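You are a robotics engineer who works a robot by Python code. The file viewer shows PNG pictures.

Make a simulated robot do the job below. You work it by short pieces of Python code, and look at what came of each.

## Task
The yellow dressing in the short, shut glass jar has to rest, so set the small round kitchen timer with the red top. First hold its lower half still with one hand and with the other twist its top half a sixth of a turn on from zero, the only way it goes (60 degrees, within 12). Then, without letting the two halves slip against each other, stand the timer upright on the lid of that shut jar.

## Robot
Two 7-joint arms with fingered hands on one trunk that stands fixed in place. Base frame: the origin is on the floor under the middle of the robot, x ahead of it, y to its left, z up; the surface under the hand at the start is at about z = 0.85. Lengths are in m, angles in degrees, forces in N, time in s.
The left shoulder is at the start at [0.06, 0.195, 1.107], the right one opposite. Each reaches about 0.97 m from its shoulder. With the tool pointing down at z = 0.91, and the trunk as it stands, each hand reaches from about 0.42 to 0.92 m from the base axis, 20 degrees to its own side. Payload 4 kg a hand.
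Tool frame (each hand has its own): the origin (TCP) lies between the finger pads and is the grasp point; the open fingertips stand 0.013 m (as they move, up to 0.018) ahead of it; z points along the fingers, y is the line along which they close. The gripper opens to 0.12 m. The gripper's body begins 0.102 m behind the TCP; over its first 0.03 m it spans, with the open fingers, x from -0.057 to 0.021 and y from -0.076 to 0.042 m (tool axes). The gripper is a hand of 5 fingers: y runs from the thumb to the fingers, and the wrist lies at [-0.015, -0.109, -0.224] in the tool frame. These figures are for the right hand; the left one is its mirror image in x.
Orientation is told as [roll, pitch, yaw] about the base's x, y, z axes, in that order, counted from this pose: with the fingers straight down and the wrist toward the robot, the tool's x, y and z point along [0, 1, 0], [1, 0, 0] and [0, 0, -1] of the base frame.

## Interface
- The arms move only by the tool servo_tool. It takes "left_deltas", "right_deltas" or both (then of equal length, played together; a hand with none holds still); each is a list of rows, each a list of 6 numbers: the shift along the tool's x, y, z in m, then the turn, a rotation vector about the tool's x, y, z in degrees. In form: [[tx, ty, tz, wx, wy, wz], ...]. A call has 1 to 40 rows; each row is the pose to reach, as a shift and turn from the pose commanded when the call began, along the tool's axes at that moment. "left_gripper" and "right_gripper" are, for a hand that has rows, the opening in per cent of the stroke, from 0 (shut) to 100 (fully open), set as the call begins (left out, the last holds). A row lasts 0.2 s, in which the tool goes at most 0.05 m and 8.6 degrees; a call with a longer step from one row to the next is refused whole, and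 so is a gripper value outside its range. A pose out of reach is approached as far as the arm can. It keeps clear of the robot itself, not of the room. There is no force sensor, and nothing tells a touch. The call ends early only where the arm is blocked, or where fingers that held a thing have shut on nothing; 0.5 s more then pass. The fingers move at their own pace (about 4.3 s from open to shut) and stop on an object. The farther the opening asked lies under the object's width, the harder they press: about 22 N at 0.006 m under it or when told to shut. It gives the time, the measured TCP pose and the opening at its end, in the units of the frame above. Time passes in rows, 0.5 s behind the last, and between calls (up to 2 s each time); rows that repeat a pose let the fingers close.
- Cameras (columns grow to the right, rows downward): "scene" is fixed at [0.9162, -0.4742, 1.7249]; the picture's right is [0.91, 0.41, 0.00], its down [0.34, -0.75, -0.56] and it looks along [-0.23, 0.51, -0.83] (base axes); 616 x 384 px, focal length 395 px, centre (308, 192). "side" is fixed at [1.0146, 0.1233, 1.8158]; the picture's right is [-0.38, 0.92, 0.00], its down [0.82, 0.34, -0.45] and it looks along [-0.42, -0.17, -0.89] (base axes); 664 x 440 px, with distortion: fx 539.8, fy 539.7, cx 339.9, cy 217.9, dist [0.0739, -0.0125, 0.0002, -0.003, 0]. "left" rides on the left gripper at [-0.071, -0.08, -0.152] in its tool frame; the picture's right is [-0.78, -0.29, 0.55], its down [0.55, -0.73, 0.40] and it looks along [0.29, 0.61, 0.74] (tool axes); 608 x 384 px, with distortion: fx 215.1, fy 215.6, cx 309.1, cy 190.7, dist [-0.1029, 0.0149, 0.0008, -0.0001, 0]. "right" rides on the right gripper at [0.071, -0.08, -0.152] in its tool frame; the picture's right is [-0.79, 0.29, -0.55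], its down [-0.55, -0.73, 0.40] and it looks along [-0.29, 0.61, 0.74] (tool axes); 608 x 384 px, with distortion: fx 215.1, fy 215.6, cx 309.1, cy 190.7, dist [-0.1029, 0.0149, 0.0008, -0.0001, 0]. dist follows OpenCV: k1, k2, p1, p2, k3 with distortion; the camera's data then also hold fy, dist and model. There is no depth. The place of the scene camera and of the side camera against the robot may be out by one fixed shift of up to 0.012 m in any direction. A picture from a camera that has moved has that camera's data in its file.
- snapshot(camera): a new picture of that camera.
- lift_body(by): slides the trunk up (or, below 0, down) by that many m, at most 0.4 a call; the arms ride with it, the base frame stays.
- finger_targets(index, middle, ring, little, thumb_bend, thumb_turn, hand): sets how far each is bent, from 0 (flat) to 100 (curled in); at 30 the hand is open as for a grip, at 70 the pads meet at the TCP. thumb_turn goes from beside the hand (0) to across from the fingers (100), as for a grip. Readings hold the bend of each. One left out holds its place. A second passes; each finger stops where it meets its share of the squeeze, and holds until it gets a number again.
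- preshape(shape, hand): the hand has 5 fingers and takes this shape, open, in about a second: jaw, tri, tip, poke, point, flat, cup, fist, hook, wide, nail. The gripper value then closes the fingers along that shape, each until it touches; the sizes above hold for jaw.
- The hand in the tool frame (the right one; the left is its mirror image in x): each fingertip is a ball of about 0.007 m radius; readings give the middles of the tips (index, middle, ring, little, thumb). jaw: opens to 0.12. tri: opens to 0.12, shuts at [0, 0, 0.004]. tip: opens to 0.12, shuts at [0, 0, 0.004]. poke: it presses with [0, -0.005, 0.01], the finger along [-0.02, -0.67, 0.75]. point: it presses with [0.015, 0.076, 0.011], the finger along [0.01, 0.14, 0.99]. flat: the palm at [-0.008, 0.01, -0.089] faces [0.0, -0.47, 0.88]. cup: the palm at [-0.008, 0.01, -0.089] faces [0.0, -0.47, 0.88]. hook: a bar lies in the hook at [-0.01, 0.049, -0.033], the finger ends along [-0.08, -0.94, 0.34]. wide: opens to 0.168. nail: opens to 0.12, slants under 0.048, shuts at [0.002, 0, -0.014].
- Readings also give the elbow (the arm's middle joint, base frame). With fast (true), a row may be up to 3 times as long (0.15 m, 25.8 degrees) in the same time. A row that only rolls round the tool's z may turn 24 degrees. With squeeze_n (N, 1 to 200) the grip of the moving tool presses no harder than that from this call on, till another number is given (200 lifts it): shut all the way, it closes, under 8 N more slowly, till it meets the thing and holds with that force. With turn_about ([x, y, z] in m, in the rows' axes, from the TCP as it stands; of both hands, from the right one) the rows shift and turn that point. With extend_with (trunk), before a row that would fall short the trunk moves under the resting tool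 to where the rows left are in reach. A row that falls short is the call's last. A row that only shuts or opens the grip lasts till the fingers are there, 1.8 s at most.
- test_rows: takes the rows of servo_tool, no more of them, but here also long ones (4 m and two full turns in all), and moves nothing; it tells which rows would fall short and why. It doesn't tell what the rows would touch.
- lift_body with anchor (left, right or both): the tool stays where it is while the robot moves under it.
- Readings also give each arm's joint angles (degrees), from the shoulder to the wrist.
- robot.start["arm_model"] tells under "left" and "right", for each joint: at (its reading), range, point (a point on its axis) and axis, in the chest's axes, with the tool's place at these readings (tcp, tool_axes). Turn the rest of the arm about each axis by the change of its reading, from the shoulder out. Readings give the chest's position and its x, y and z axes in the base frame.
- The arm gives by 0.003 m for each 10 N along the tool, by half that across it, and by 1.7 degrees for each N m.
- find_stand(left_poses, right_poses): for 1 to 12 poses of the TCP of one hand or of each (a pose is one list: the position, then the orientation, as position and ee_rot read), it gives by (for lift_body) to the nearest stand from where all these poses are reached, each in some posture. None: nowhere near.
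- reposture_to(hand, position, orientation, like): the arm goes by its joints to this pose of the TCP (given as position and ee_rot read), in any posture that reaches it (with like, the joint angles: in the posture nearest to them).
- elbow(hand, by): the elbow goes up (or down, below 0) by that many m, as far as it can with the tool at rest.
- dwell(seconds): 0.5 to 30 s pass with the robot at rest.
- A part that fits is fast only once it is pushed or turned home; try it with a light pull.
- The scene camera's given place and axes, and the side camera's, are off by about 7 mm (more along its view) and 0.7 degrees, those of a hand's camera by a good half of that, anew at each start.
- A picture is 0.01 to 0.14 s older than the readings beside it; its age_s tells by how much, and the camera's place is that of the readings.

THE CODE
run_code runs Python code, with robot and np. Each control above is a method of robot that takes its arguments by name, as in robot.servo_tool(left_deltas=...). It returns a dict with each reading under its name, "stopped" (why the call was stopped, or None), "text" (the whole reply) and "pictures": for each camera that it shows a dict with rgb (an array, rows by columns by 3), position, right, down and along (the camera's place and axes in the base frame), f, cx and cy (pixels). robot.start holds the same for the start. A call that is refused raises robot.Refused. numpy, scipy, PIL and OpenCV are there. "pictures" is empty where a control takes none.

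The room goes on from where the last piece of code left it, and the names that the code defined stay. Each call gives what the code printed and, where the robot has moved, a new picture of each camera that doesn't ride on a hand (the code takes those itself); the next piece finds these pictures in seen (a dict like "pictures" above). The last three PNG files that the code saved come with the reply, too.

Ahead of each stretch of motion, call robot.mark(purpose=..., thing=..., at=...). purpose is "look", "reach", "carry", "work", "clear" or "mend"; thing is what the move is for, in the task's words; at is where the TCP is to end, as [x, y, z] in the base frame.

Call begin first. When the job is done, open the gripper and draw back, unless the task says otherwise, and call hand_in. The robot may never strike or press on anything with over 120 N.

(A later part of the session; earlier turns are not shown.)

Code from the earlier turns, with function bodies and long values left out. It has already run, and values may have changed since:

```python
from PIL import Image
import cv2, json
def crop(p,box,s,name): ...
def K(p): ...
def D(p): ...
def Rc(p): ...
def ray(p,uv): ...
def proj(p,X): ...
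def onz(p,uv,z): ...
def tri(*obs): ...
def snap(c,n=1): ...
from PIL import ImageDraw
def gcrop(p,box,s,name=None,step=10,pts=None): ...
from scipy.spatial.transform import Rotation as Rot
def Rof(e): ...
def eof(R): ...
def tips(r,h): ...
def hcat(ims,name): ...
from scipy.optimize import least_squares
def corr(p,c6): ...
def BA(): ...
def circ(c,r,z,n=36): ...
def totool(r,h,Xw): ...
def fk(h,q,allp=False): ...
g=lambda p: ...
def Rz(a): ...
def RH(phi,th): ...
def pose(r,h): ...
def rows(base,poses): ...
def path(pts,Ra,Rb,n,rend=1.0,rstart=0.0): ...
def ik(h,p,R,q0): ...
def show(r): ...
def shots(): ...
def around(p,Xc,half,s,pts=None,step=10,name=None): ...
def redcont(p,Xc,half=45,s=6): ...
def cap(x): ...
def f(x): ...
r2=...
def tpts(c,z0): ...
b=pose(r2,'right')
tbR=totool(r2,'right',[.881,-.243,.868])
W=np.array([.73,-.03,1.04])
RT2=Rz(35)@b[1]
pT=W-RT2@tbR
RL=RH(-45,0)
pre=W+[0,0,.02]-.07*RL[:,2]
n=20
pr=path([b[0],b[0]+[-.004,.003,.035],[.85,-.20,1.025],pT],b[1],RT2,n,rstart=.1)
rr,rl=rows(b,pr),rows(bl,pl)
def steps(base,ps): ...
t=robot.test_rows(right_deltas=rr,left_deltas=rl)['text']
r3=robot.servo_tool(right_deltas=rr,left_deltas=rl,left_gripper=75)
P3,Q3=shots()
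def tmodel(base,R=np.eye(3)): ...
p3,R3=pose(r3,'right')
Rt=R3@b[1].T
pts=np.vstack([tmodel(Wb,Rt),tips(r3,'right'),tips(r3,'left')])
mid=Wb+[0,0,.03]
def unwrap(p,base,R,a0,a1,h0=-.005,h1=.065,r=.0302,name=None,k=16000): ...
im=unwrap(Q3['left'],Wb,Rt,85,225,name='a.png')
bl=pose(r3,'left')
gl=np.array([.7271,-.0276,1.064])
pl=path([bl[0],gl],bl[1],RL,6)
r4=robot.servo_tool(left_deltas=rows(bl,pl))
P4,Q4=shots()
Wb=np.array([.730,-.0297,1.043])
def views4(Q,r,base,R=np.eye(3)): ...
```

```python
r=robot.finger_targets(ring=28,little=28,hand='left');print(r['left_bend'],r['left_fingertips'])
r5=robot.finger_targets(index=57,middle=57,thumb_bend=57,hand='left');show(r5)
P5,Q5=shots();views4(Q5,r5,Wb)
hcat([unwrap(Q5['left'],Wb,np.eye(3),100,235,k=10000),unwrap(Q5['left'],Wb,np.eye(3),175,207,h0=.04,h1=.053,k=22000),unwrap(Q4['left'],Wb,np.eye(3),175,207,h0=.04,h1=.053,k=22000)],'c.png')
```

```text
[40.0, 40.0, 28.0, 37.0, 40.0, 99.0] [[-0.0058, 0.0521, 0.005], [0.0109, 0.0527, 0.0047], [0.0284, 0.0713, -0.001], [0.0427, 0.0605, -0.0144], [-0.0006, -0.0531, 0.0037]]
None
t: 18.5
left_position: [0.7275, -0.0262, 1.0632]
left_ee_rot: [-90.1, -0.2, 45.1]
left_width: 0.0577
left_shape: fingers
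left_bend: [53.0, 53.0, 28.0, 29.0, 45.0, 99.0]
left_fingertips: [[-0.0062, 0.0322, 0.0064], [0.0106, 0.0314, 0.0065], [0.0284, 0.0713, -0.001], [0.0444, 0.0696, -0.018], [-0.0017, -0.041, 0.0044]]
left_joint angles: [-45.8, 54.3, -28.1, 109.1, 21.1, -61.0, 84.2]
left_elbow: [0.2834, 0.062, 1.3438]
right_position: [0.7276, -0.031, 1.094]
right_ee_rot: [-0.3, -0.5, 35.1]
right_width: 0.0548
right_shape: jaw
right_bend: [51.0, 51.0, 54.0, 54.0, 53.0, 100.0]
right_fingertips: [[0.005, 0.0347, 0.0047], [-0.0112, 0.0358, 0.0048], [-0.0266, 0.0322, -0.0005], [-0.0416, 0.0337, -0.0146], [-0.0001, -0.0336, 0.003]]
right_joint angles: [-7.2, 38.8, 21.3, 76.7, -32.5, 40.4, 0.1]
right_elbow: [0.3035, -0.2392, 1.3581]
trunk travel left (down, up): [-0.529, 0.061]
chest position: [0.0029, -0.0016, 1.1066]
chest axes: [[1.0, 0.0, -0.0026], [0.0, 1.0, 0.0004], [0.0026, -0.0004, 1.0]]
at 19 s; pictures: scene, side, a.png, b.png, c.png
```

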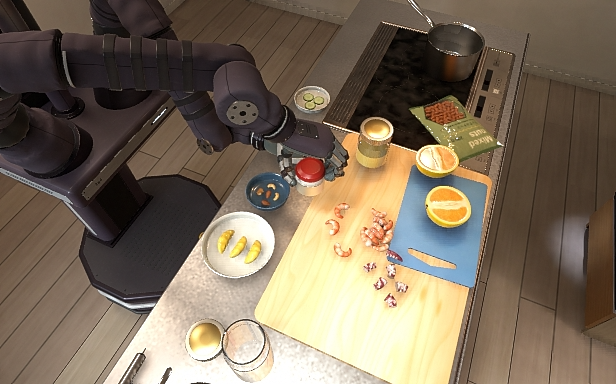

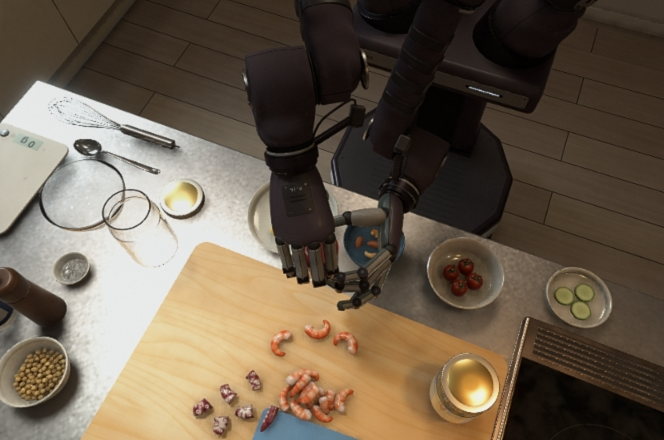

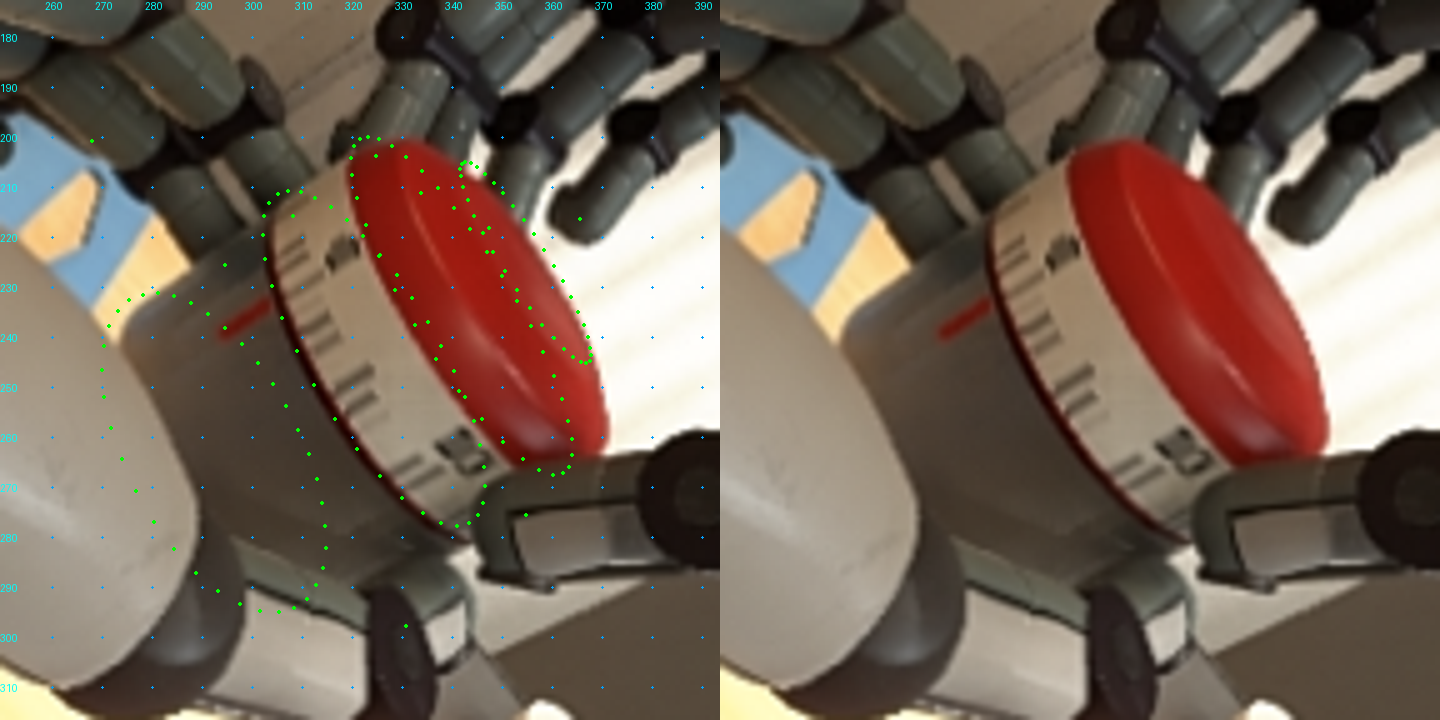

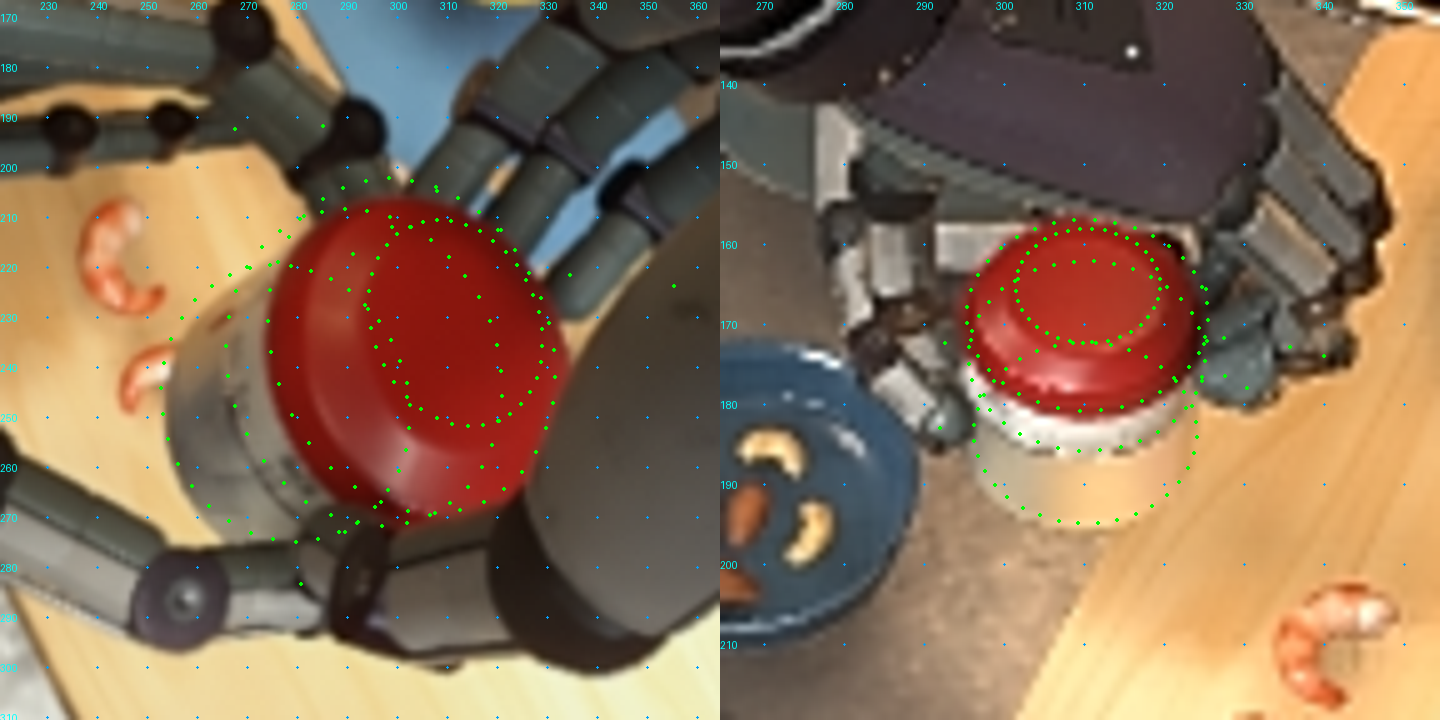

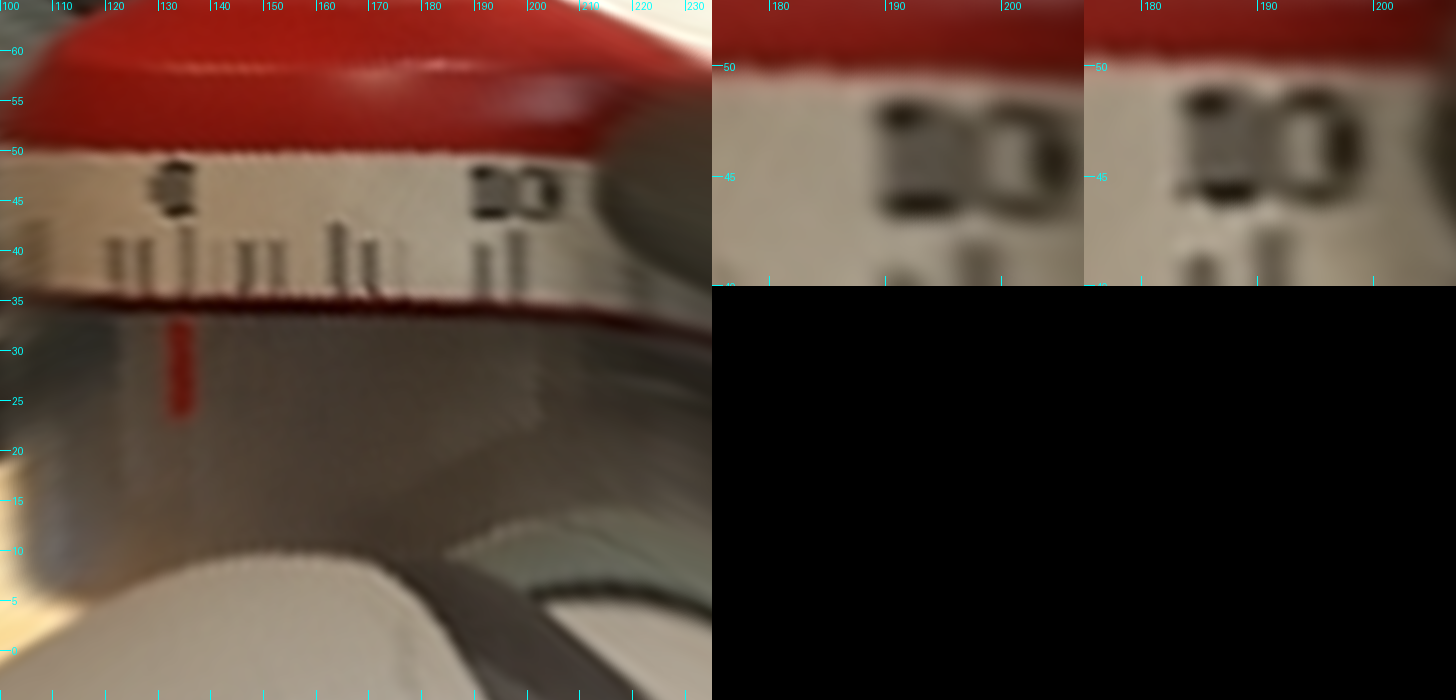

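```python
r5=robot.dwell(seconds=.5)
def brief(r):
    print('stopped',r['stopped'],'t',r['t'])
    for h in('left','right'): print(h,r[h+'_position'],r[h+'_ee_rot'],r[h+'_width'],r[h+'_bend'],r[h+'_fingertips'])
brief(r5)
P5,Q5=shots()
from scipy.ndimage import map_coordinates
from scipy.spatial import ConvexHull
CAP=np.vstack([circ((0,0),.0300,.0505,90),circ((0,0),.0282,.0565,90),circ((0,0),.0234,.0612,90),circ((0,0),.018,.0625,90)])
def sdist(poly,c):
    h=ConvexHull(poly);return (c@h.equations[:,:2].T+h.equations[:,2]).max(1)
def Rxy(x): return Rot.from_rotvec([x[0],x[1],0]).as_matrix()
def seampts(p,base,R,azs):
    out=[];g=p['rgb'][...,1].astype(float)
    for a in np.radians(azs):
        hs=np.linspace(.030,.039,46);uv=proj(p,np.c_[np.full(46,.03*np.cos(a)),np.full(46,.03*np.sin(a)),hs]@R.T+base)
        out.append(uv[np.argmin(map_coordinates(g,uv[:,::-1].T,order=3))])
    return np.array(out)
def fitT(Q,base,cams,azs=None,R=np.eye(3)):
    cs={c:redcont(Q[c],base+R@[0,0,.055],h,4)[::6] for c,h in cams.items()}
    sp=seampts(Q['left'],base,R,azs) if azs is not None else None
    def f(x):
        R=Rxy(x[3:5]);r=[]
        for i,(c,ct) in enumerate(cs.items()):
            off=x[5+2*i:7+2*i];r+=list(sdist(proj(Q[c],CAP@R.T+x[:3])+off,ct));r+=list(np.tile(off*.5,12))
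            if c=='left' and sp is not None: r+=list(np.tile(sdist(proj(Q[c],circ((0,0),.0298,.0346,90)@R.T+x[:3])+off,sp),2))
        return np.array(r)
    x=np.r_[base,Rot.from_matrix(R).as_rotvec()[:2],np.zeros(2*len(cs))];sc=np.r_[[.001]*3,[.02]*2,np.ones(2*len(cs))]
    for fs in(2,.5): o=least_squares(f,x,loss='cauchy',f_scale=fs,x_scale=sc);x=o.x
    R=Rxy(x[3:5]);print('base',x[:3],'axis',R[:,2],'grip level',x[:3]+R@[0,0,.045],'off',x[5:].round(1),'med',np.median(np.abs(o.fun)).round(2));return x[:3],R
_=fitT(Q4,Wb,dict(left=50,right=50,scene=22),np.arange(135,215,3))
Wb5,Rt5=fitT(Q5,Wb,dict(left=50,right=50,scene=22),np.arange(140,215,3))
views4(Q5,r5,Wb5,Rt5);unwrap(Q5['left'],Wb5,Rt5,100,235,k=10000,name='c.png')
print(totool(r5,'right',Wb5+Rt5@[0,0,.045]),totool(r5,'left',Wb5+Rt5@[0,0,.021]));print(tips(r5,'left'),tips(r5,'right'))
```

```text
stopped None t 19.0
left [0.7275, -0.0262, 1.0631] [-90.1, -0.2, 45.2] 0.0577 [53.0, 53.0, 28.0, 29.0, 45.0, 99.0] [[-0.0069, 0.0319, 0.0056], [0.0106, 0.0314, 0.0065], [0.0284, 0.0713, -0.001], [0.0444, 0.0696, -0.018], [-0.0017, -0.041, 0.0044]]
right [0.7276, -0.031, 1.094] [-0.3, -0.5, 35.1] 0.0548 [51.0, 51.0, 54.0, 54.0, 53.0, 100.0] [[0.005, 0.0347, 0.0047], [-0.0112, 0.0358, 0.0048], [-0.0266, 0.0322, -0.0005], [-0.0416, 0.0337, -0.0146], [-0.0001, -0.0336, 0.003]]
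base [ 0.7286 -0.0278  1.042 ] axis [ 0.0316 -0.0292  0.9991] grip level [ 0.73   -0.0292  1.087 ] off [-0.4 -0.2  0.2  0.3 -0.1 -0.2] med 0.23
base [ 0.728  -0.0314  1.042 ] axis [0.0233 0.0021 0.9997] grip level [ 0.729  -0.0313  1.087 ] off [-0.2 -0.4 -0.1  1.3  0.  -0.1] med 0.26
[-0.0011  0.0009  0.0071] [ 0.0001 -0.003   0.0043]
[[ 0.7539 -0.0075  1.0701]
 [ 0.7543 -0.0085  1.0526]
 [ 0.7771  0.0251  1.0349]
 [ 0.7639  0.0359  1.0189]
 [ 0.7017 -0.0584  1.0647]] [[ 0.7532 -0.007   1.0896]
 [ 0.7634 -0.0196  1.0896]
 [ 0.7692 -0.0342  1.0949]
 [ 0.7789 -0.0457  1.1091]
 [ 0.7002 -0.0504  1.0907]]
at 19 s; pictures: scene, side, a.png, b.png, c.png
```

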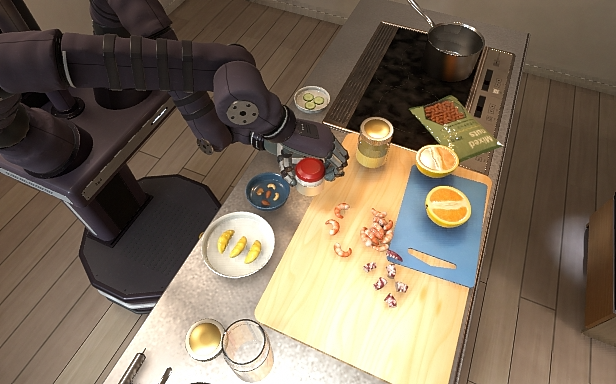

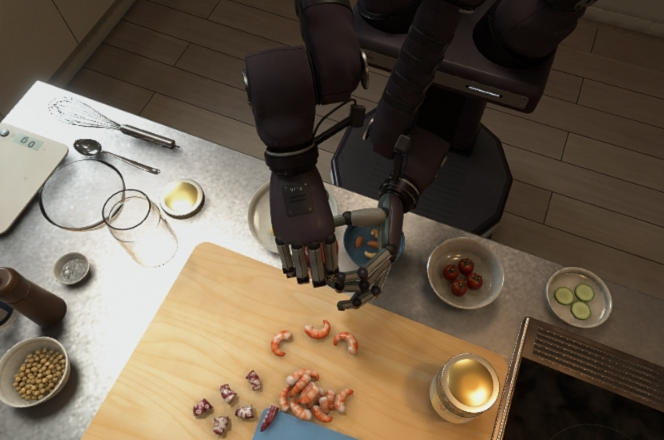

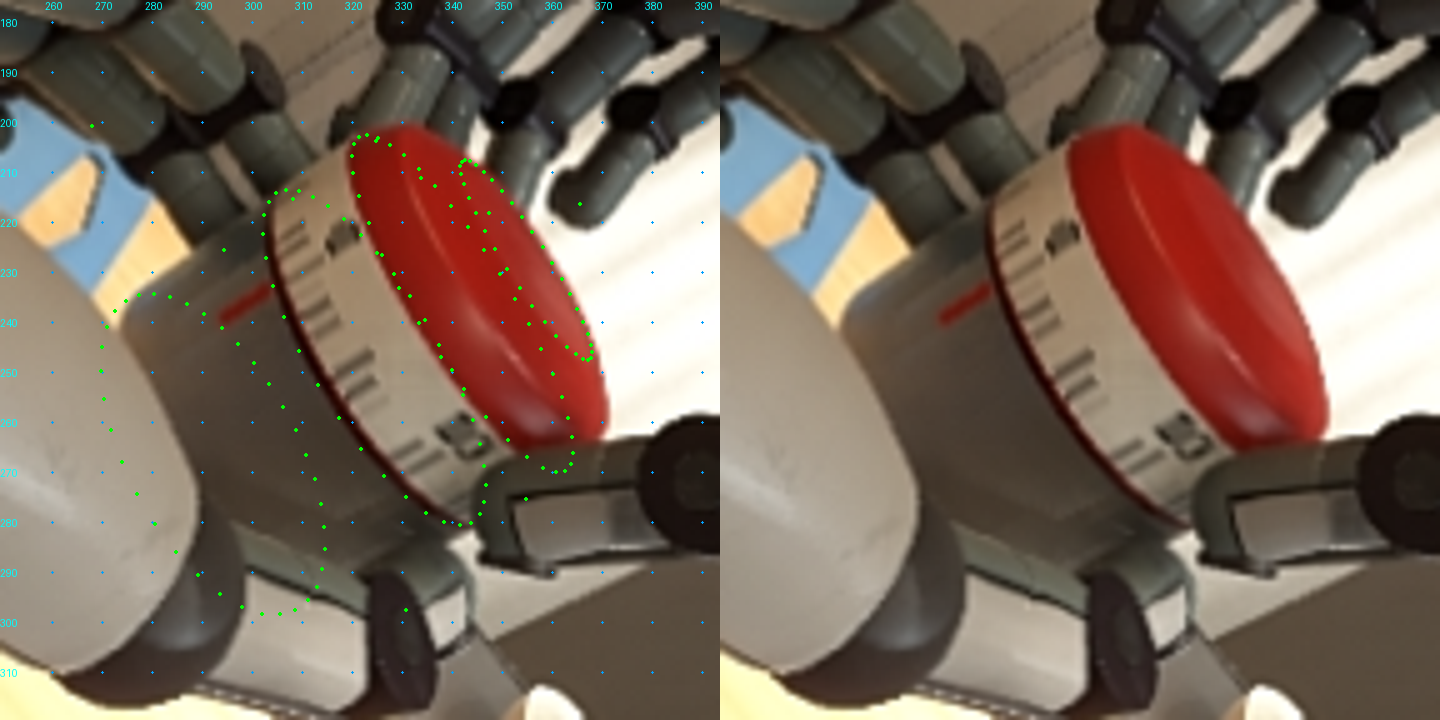

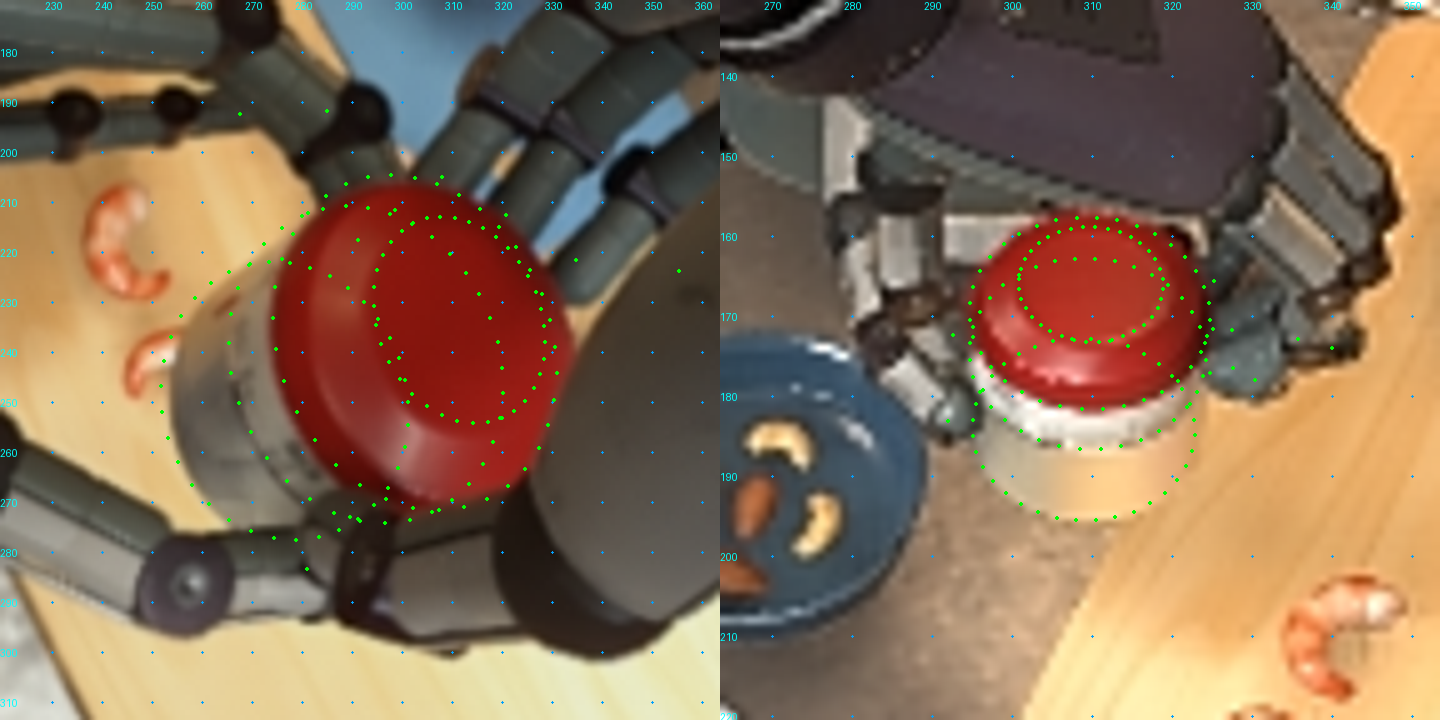

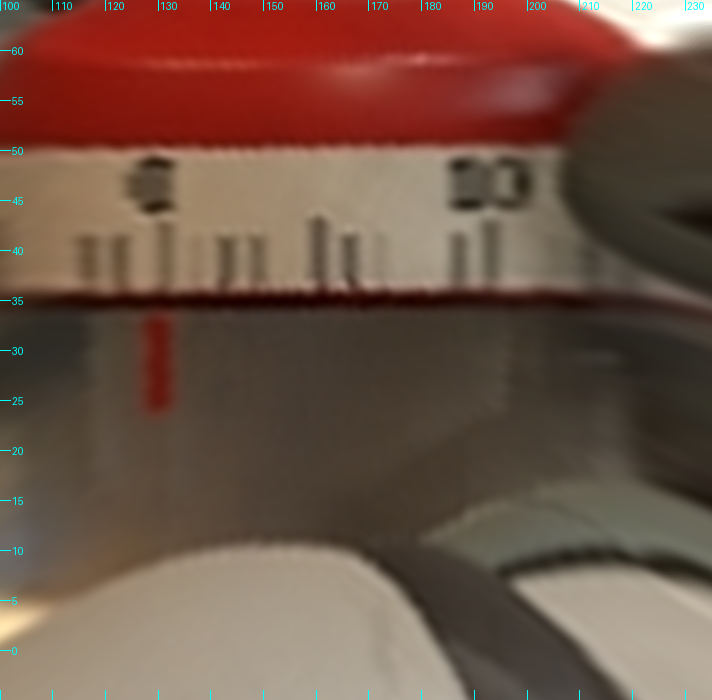

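```python
b=pose(r5,'right');ax=b[0]+b[1]@np.array([-.001,.001,.005])
def twist(b,angs): return [(ax+Rz(-a)@(b[0]-ax),Rz(-a)@b[1]) for a in angs]
print(robot.test_rows(right_deltas=rows(b,twist(b,np.arange(6,73,6))))['text'])
robot.mark(purpose='work',thing='top half of the kitchen timer',at=[float(v) for v in twist(b,[60])[0][0]])
r6=robot.servo_tool(right_deltas=rows(b,twist(b,[2,6,11,16,20])));brief(r6)
P6,Q6=shots();Wb6,Rt6=fitT(Q6,Wb5,dict(left=50,right=50,scene=22),np.arange(120,185,3))
views4(Q6,r6,Wb6,Rt6);unwrap(Q6['left'],Wb6,Rt6,90,235,k=10000,name='c.png')
```

```text
every row is in reach
right fingertips at the last pose, as now bent (base frame): [[0.761, -0.044, 1.088], [0.752, -0.059, 1.088], [0.738, -0.068, 1.093], [0.732, -0.082, 1.108], [0.702, -0.008, 1.088]]
stopped None t 20.6
left [0.7274, -0.0261, 1.0629] [-90.0, -0.1, 45.1] 0.0577 [53.0, 53.0, 28.0, 29.0, 45.0, 99.0] [[-0.0069, 0.0319, 0.0056], [0.0106, 0.0314, 0.0065], [0.0284, 0.0713, -0.001], [0.0444, 0.0696, -0.018], [-0.0026, -0.0409, 0.0053]]
right [0.7287, -0.0307, 1.0933] [0.1, -0.8, 15.5] 0.0543 [51.0, 51.0, 54.0, 54.0, 53.0, 100.0] [[0.005, 0.0347, 0.0047], [-0.0112, 0.0358, 0.0048], [-0.0266, 0.0322, -0.0005], [-0.0416, 0.0337, -0.0146], [0.0006, -0.0341, 0.0041]]
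base [ 0.7292 -0.0324  1.0417] axis [0.0146 0.0252 0.9996] grip level [ 0.7298 -0.0313  1.0867] off [-0.2 -0.3  0.1  0.9 -0.1 -0.1] med 0.28
at 21 s; pictures: scene, side, a.png, b.png, c.png
```

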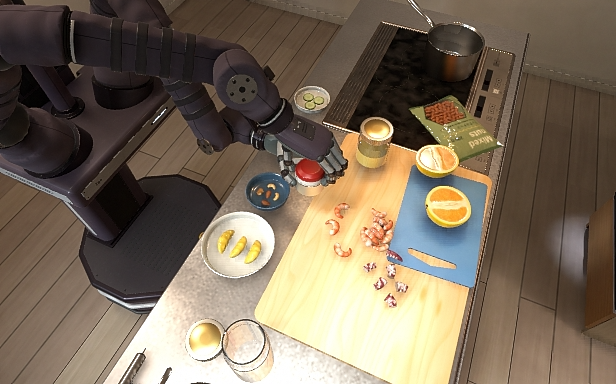

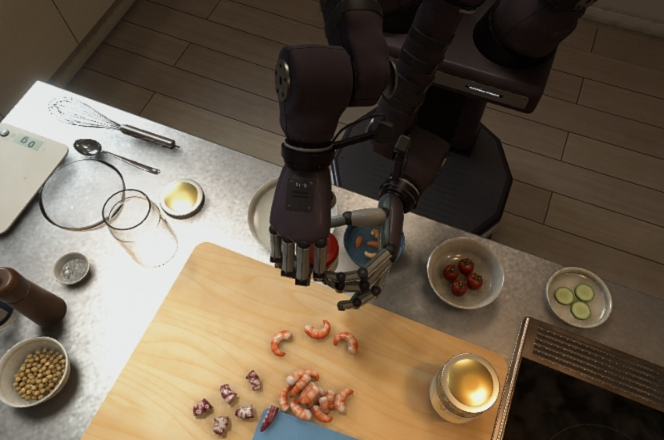

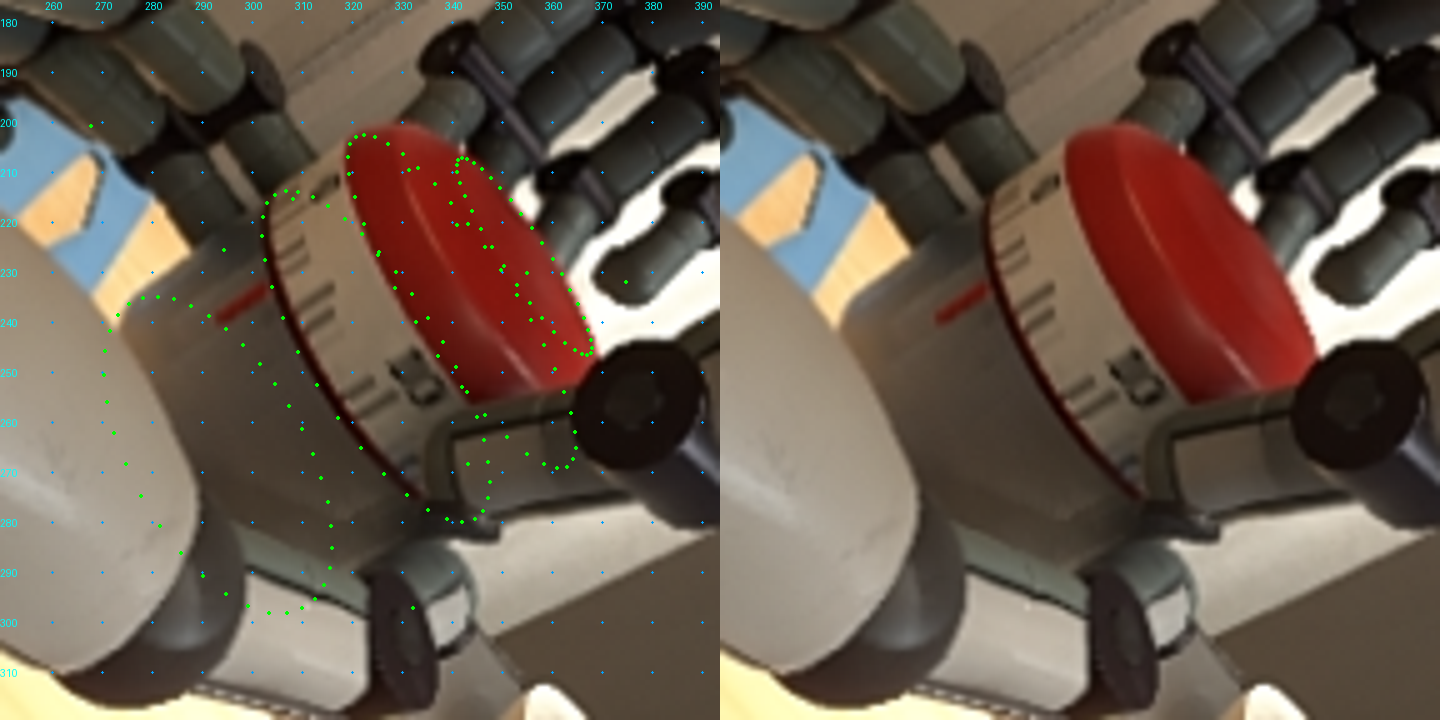

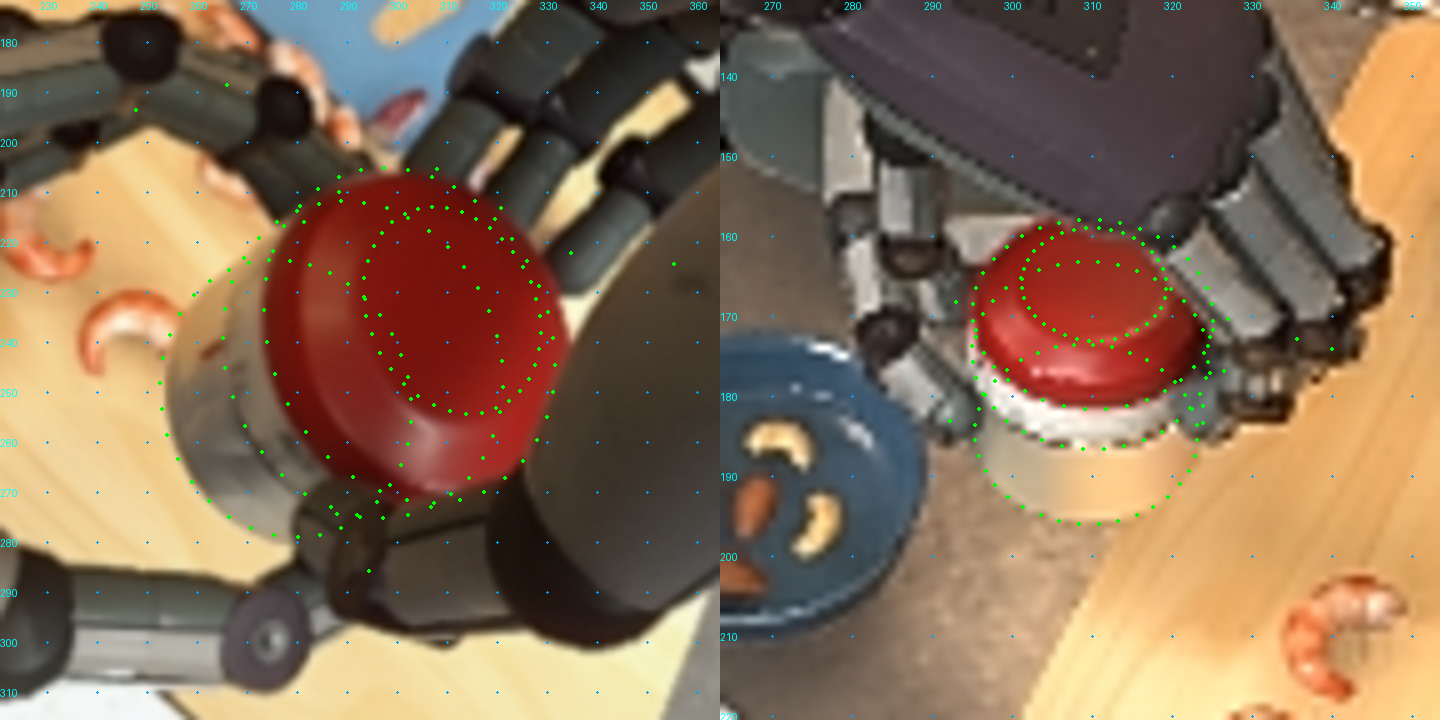

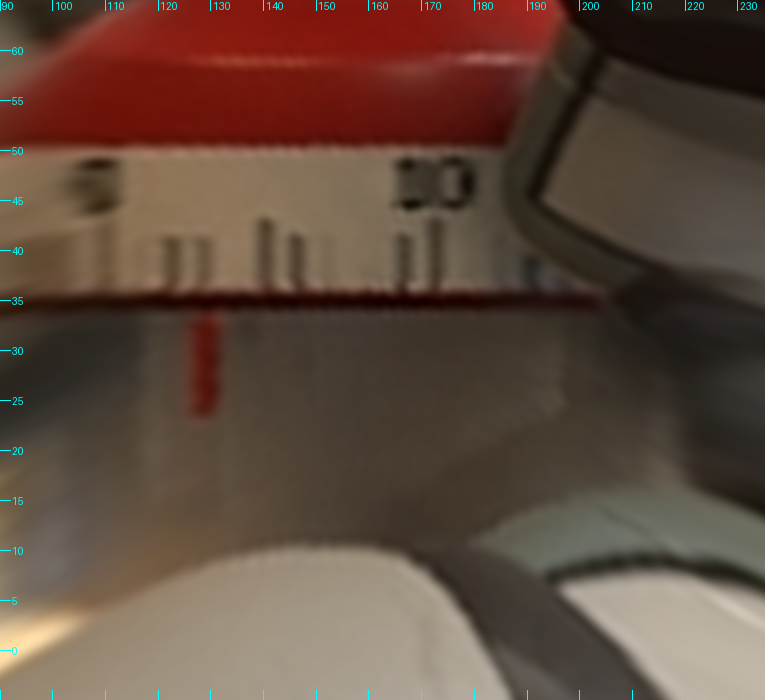

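```python
b2=twist(b,[20])[0]
r7=robot.servo_tool(right_deltas=rows(b2,twist(b,[23,29,35,41,47,53,58,61.5])));brief(r7)
P7,Q7=shots();Wb7,Rt7=fitT(Q7,Wb6,dict(left=50,right=50,scene=22),np.arange(105,145,3))
views4(Q7,r7,Wb7,Rt7);unwrap(Q7['left'],Wb7,Rt7,80,235,k=10000,name='c.png')
```

```text
stopped None t 22.5
left [0.728, -0.025, 1.065] [-89.9, 0.0, 45.1] 0.0577 [53.0, 53.0, 28.0, 29.0, 45.0, 98.0] [[-0.0069, 0.0319, 0.0056], [0.0106, 0.0314, 0.0065], [0.0284, 0.0713, -0.001], [0.0444, 0.0696, -0.018], [-0.0026, -0.0409, 0.0053]]
right [0.7291, -0.0299, 1.0938] [0.1, -0.3, -25.8] 0.0546 [51.0, 51.0, 54.0, 54.0, 53.0, 100.0] [[0.0062, 0.0362, 0.0055], [-0.0112, 0.0358, 0.0048], [-0.0266, 0.0322, -0.0005], [-0.0416, 0.0337, -0.0146], [0.0001, -0.0339, 0.0038]]
base [ 0.7257 -0.0335  1.0407] axis [0.0529 0.0507 0.9973] grip level [ 0.7281 -0.0312  1.0856] off [ 0.5  0.5 -0.6 -0.1  0.3 -0.3] med 0.32
at 23 s; pictures: scene, side, a.png, b.png, c.png
```

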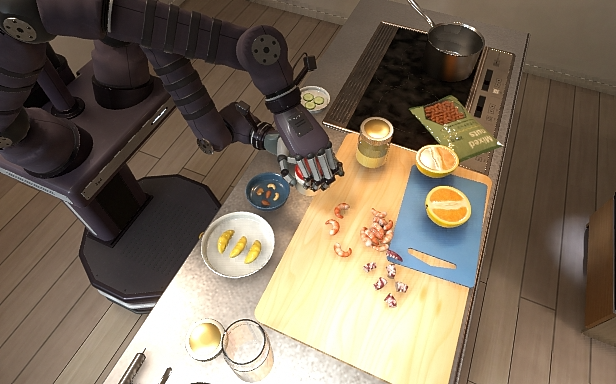

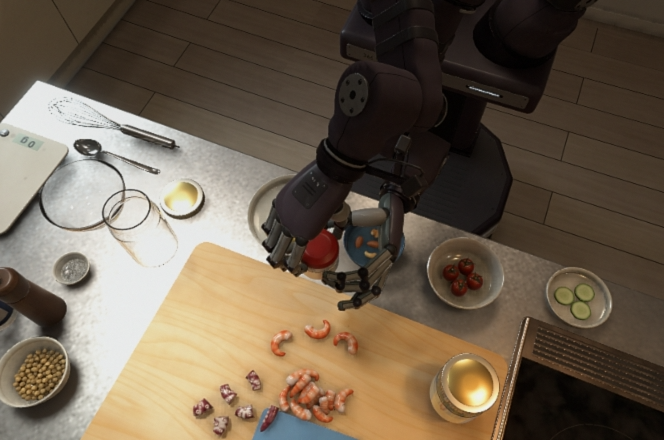

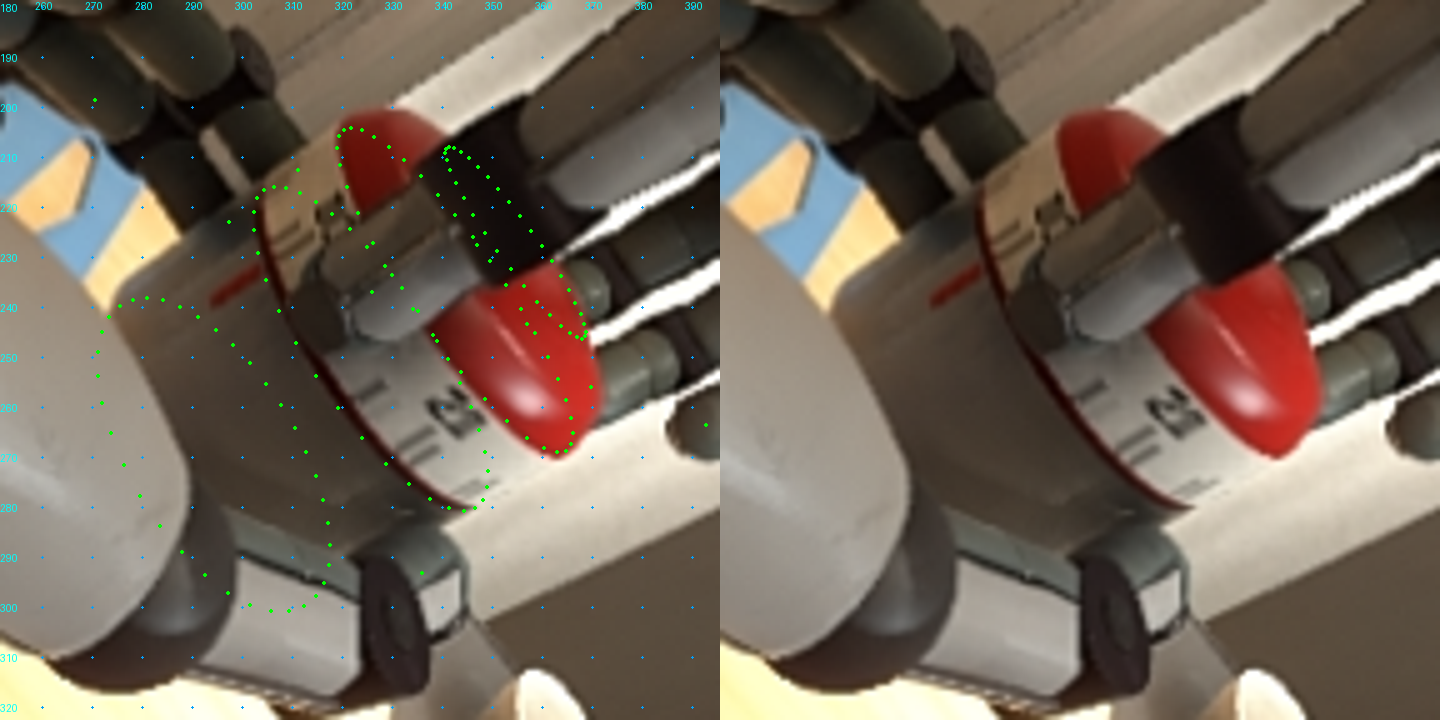

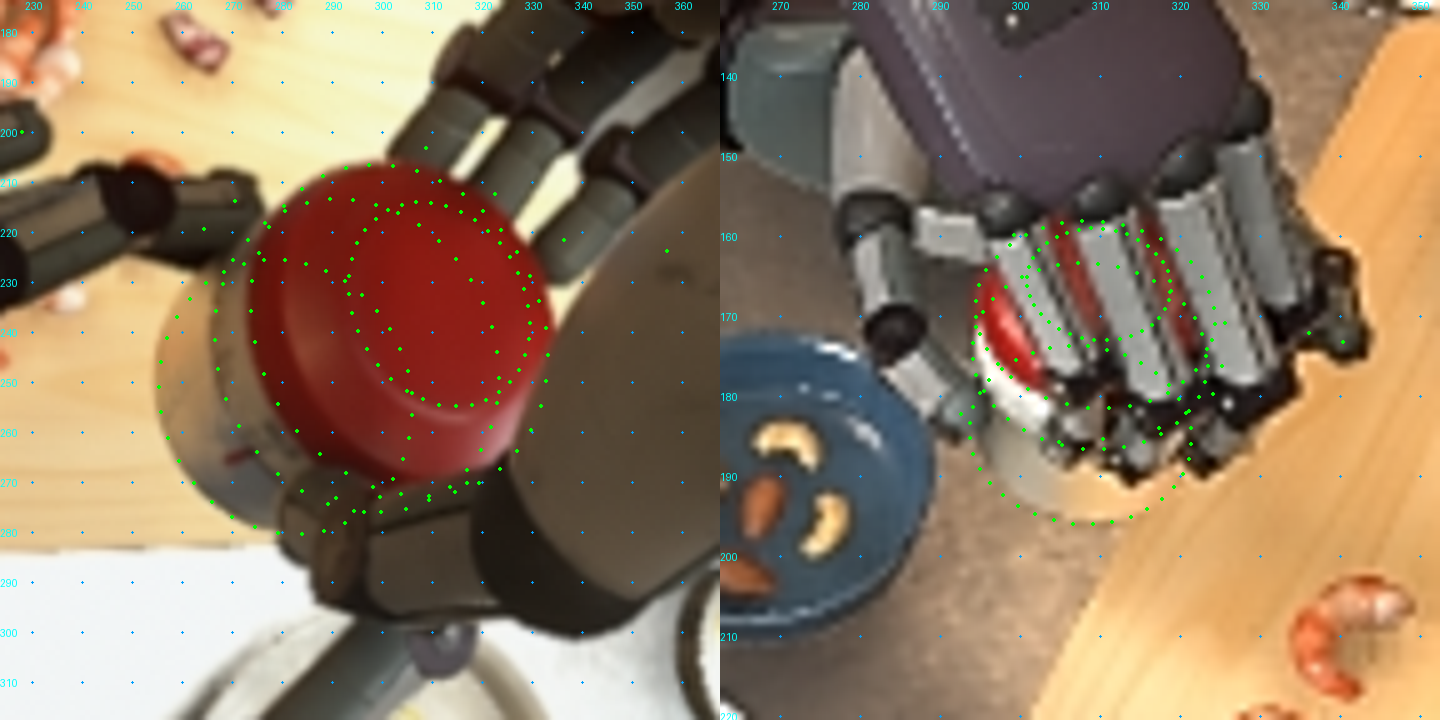

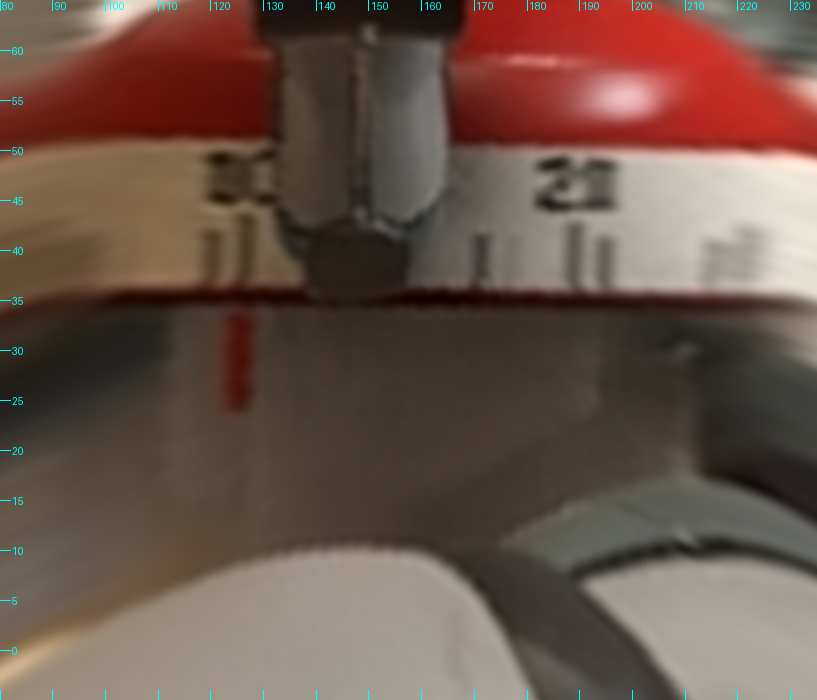

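```python
b=pose(r7,'right');home=np.array([.62,-.27,1.19])
robot.mark(purpose='clear',thing='top half of the kitchen timer',at=[float(v) for v in home])
r=robot.servo_tool(right_deltas=[[0]*6],right_gripper=68);brief(r)
assert r['right_width']>.073
pr=path([b[0],b[0]+[0,0,.025],b[0]+[-.003,-.008,.05],b[0]+[-.035,-.08,.088],home],b[1],Rof([0,0,0]),14,rstart=.2)
print(np.array([p for p,_ in pr])-b[0],steps(b,pr))
r8=robot.servo_tool(right_deltas=rows(b,pr));brief(r8)
P8,Q8=shots();Wb8,Rt8=fitT(Q8,Wb6,dict(left=50,side=30,scene=22),np.arange(110,215,3))
pts=np.vstack([tmodel(Wb8,Rt8),tips(r8,'left')]);mid=Wb8+[0,0,.03]
hcat([around(Q8['left'],mid,60,5,pts),around(Q8['scene'],mid,36,6,pts),around(Q8['side'],mid,45,5,pts)],'a.png')
gcrop(Q8['right'],(0,0,608,384),2,'b.png',0,proj(Q8['right'],pts))
unwrap(Q8['left'],Wb8,Rt8,80,235,k=10000,name='c.png');print(tips(r8,'left'))
```

```text
stopped None t 23.5
left [0.7278, -0.0268, 1.0636] [-90.1, -0.2, 45.0] 0.0577 [54.0, 54.0, 28.0, 29.0, 45.0, 99.0] [[-0.0063, 0.0312, 0.0048], [0.0108, 0.0303, 0.0056], [0.0284, 0.0713, -0.001], [0.0444, 0.0696, -0.018], [-0.002, -0.0423, 0.0046]]
right [0.7291, -0.0275, 1.0931] [0.0, -0.4, -26.2] 0.0849 [43.0, 42.0, 43.0, 44.0, 41.0, 99.0] [[0.0056, 0.048, 0.0062], [-0.0109, 0.0487, 0.0051], [-0.0275, 0.0491, 0.0002], [-0.0419, 0.0498, -0.0154], [0.0006, -0.049, 0.0033]]
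[[ 0.0002  0.0005  0.01  ]
 [-0.     -0.0001  0.0258]
 [-0.0021 -0.0058  0.0456]
 [-0.0078 -0.0194  0.064 ]
 [-0.0174 -0.0412  0.0773]
 [-0.0299 -0.0689  0.0857]
 [-0.0433 -0.0981  0.0911]
 [-0.0564 -0.1265  0.0944]
 [-0.0687 -0.1533  0.0963]
 [-0.0801 -0.1778  0.097 ]
 [-0.0902 -0.1995  0.097 ]
 [-0.0986 -0.2176  0.0967]
 [-0.105  -0.2314  0.0964]
 [-0.1091 -0.2401  0.0962]] (np.float64(0.032614502974597434), np.float64(3.0935643722310124))
stopped None t 27.0
left [0.7279, -0.0272, 1.0646] [-90.0, -0.3, 45.0] 0.0577 [54.0, 54.0, 28.0, 29.0, 45.0, 99.0] [[-0.0063, 0.0312, 0.0048], [0.0108, 0.0303, 0.0056], [0.0284, 0.0713, -0.001], [0.0444, 0.0696, -0.018], [-0.002, -0.0423, 0.0046]]
right [0.6177, -0.2676, 1.1881] [0.1, -0.2, -0.4] 0.0838 [43.0, 43.0, 43.0, 43.0, 42.0, 99.0] [[0.0056, 0.048, 0.0062], [-0.0116, 0.0472, 0.0058], [-0.0282, 0.0487, 0.0001], [-0.0416, 0.051, -0.0154], [0.0006, -0.049, 0.0033]]
base [ 0.7255 -0.0346  1.0403] axis [0.0229 0.0125 0.9997] grip level [ 0.7265 -0.034   1.0853] off [-0.   0.2  0.2 -0.2  0.3 -0.3] med 0.17
[[ 0.7533 -0.0086  1.0711]
 [ 0.7533 -0.0097  1.054 ]
 [ 0.7777  0.024   1.0366]
 [ 0.7646  0.0349  1.0206]
 [ 0.7012 -0.0604  1.0664]]
at 27 s; pictures: scene, side, a.png, b.png, c.png
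```

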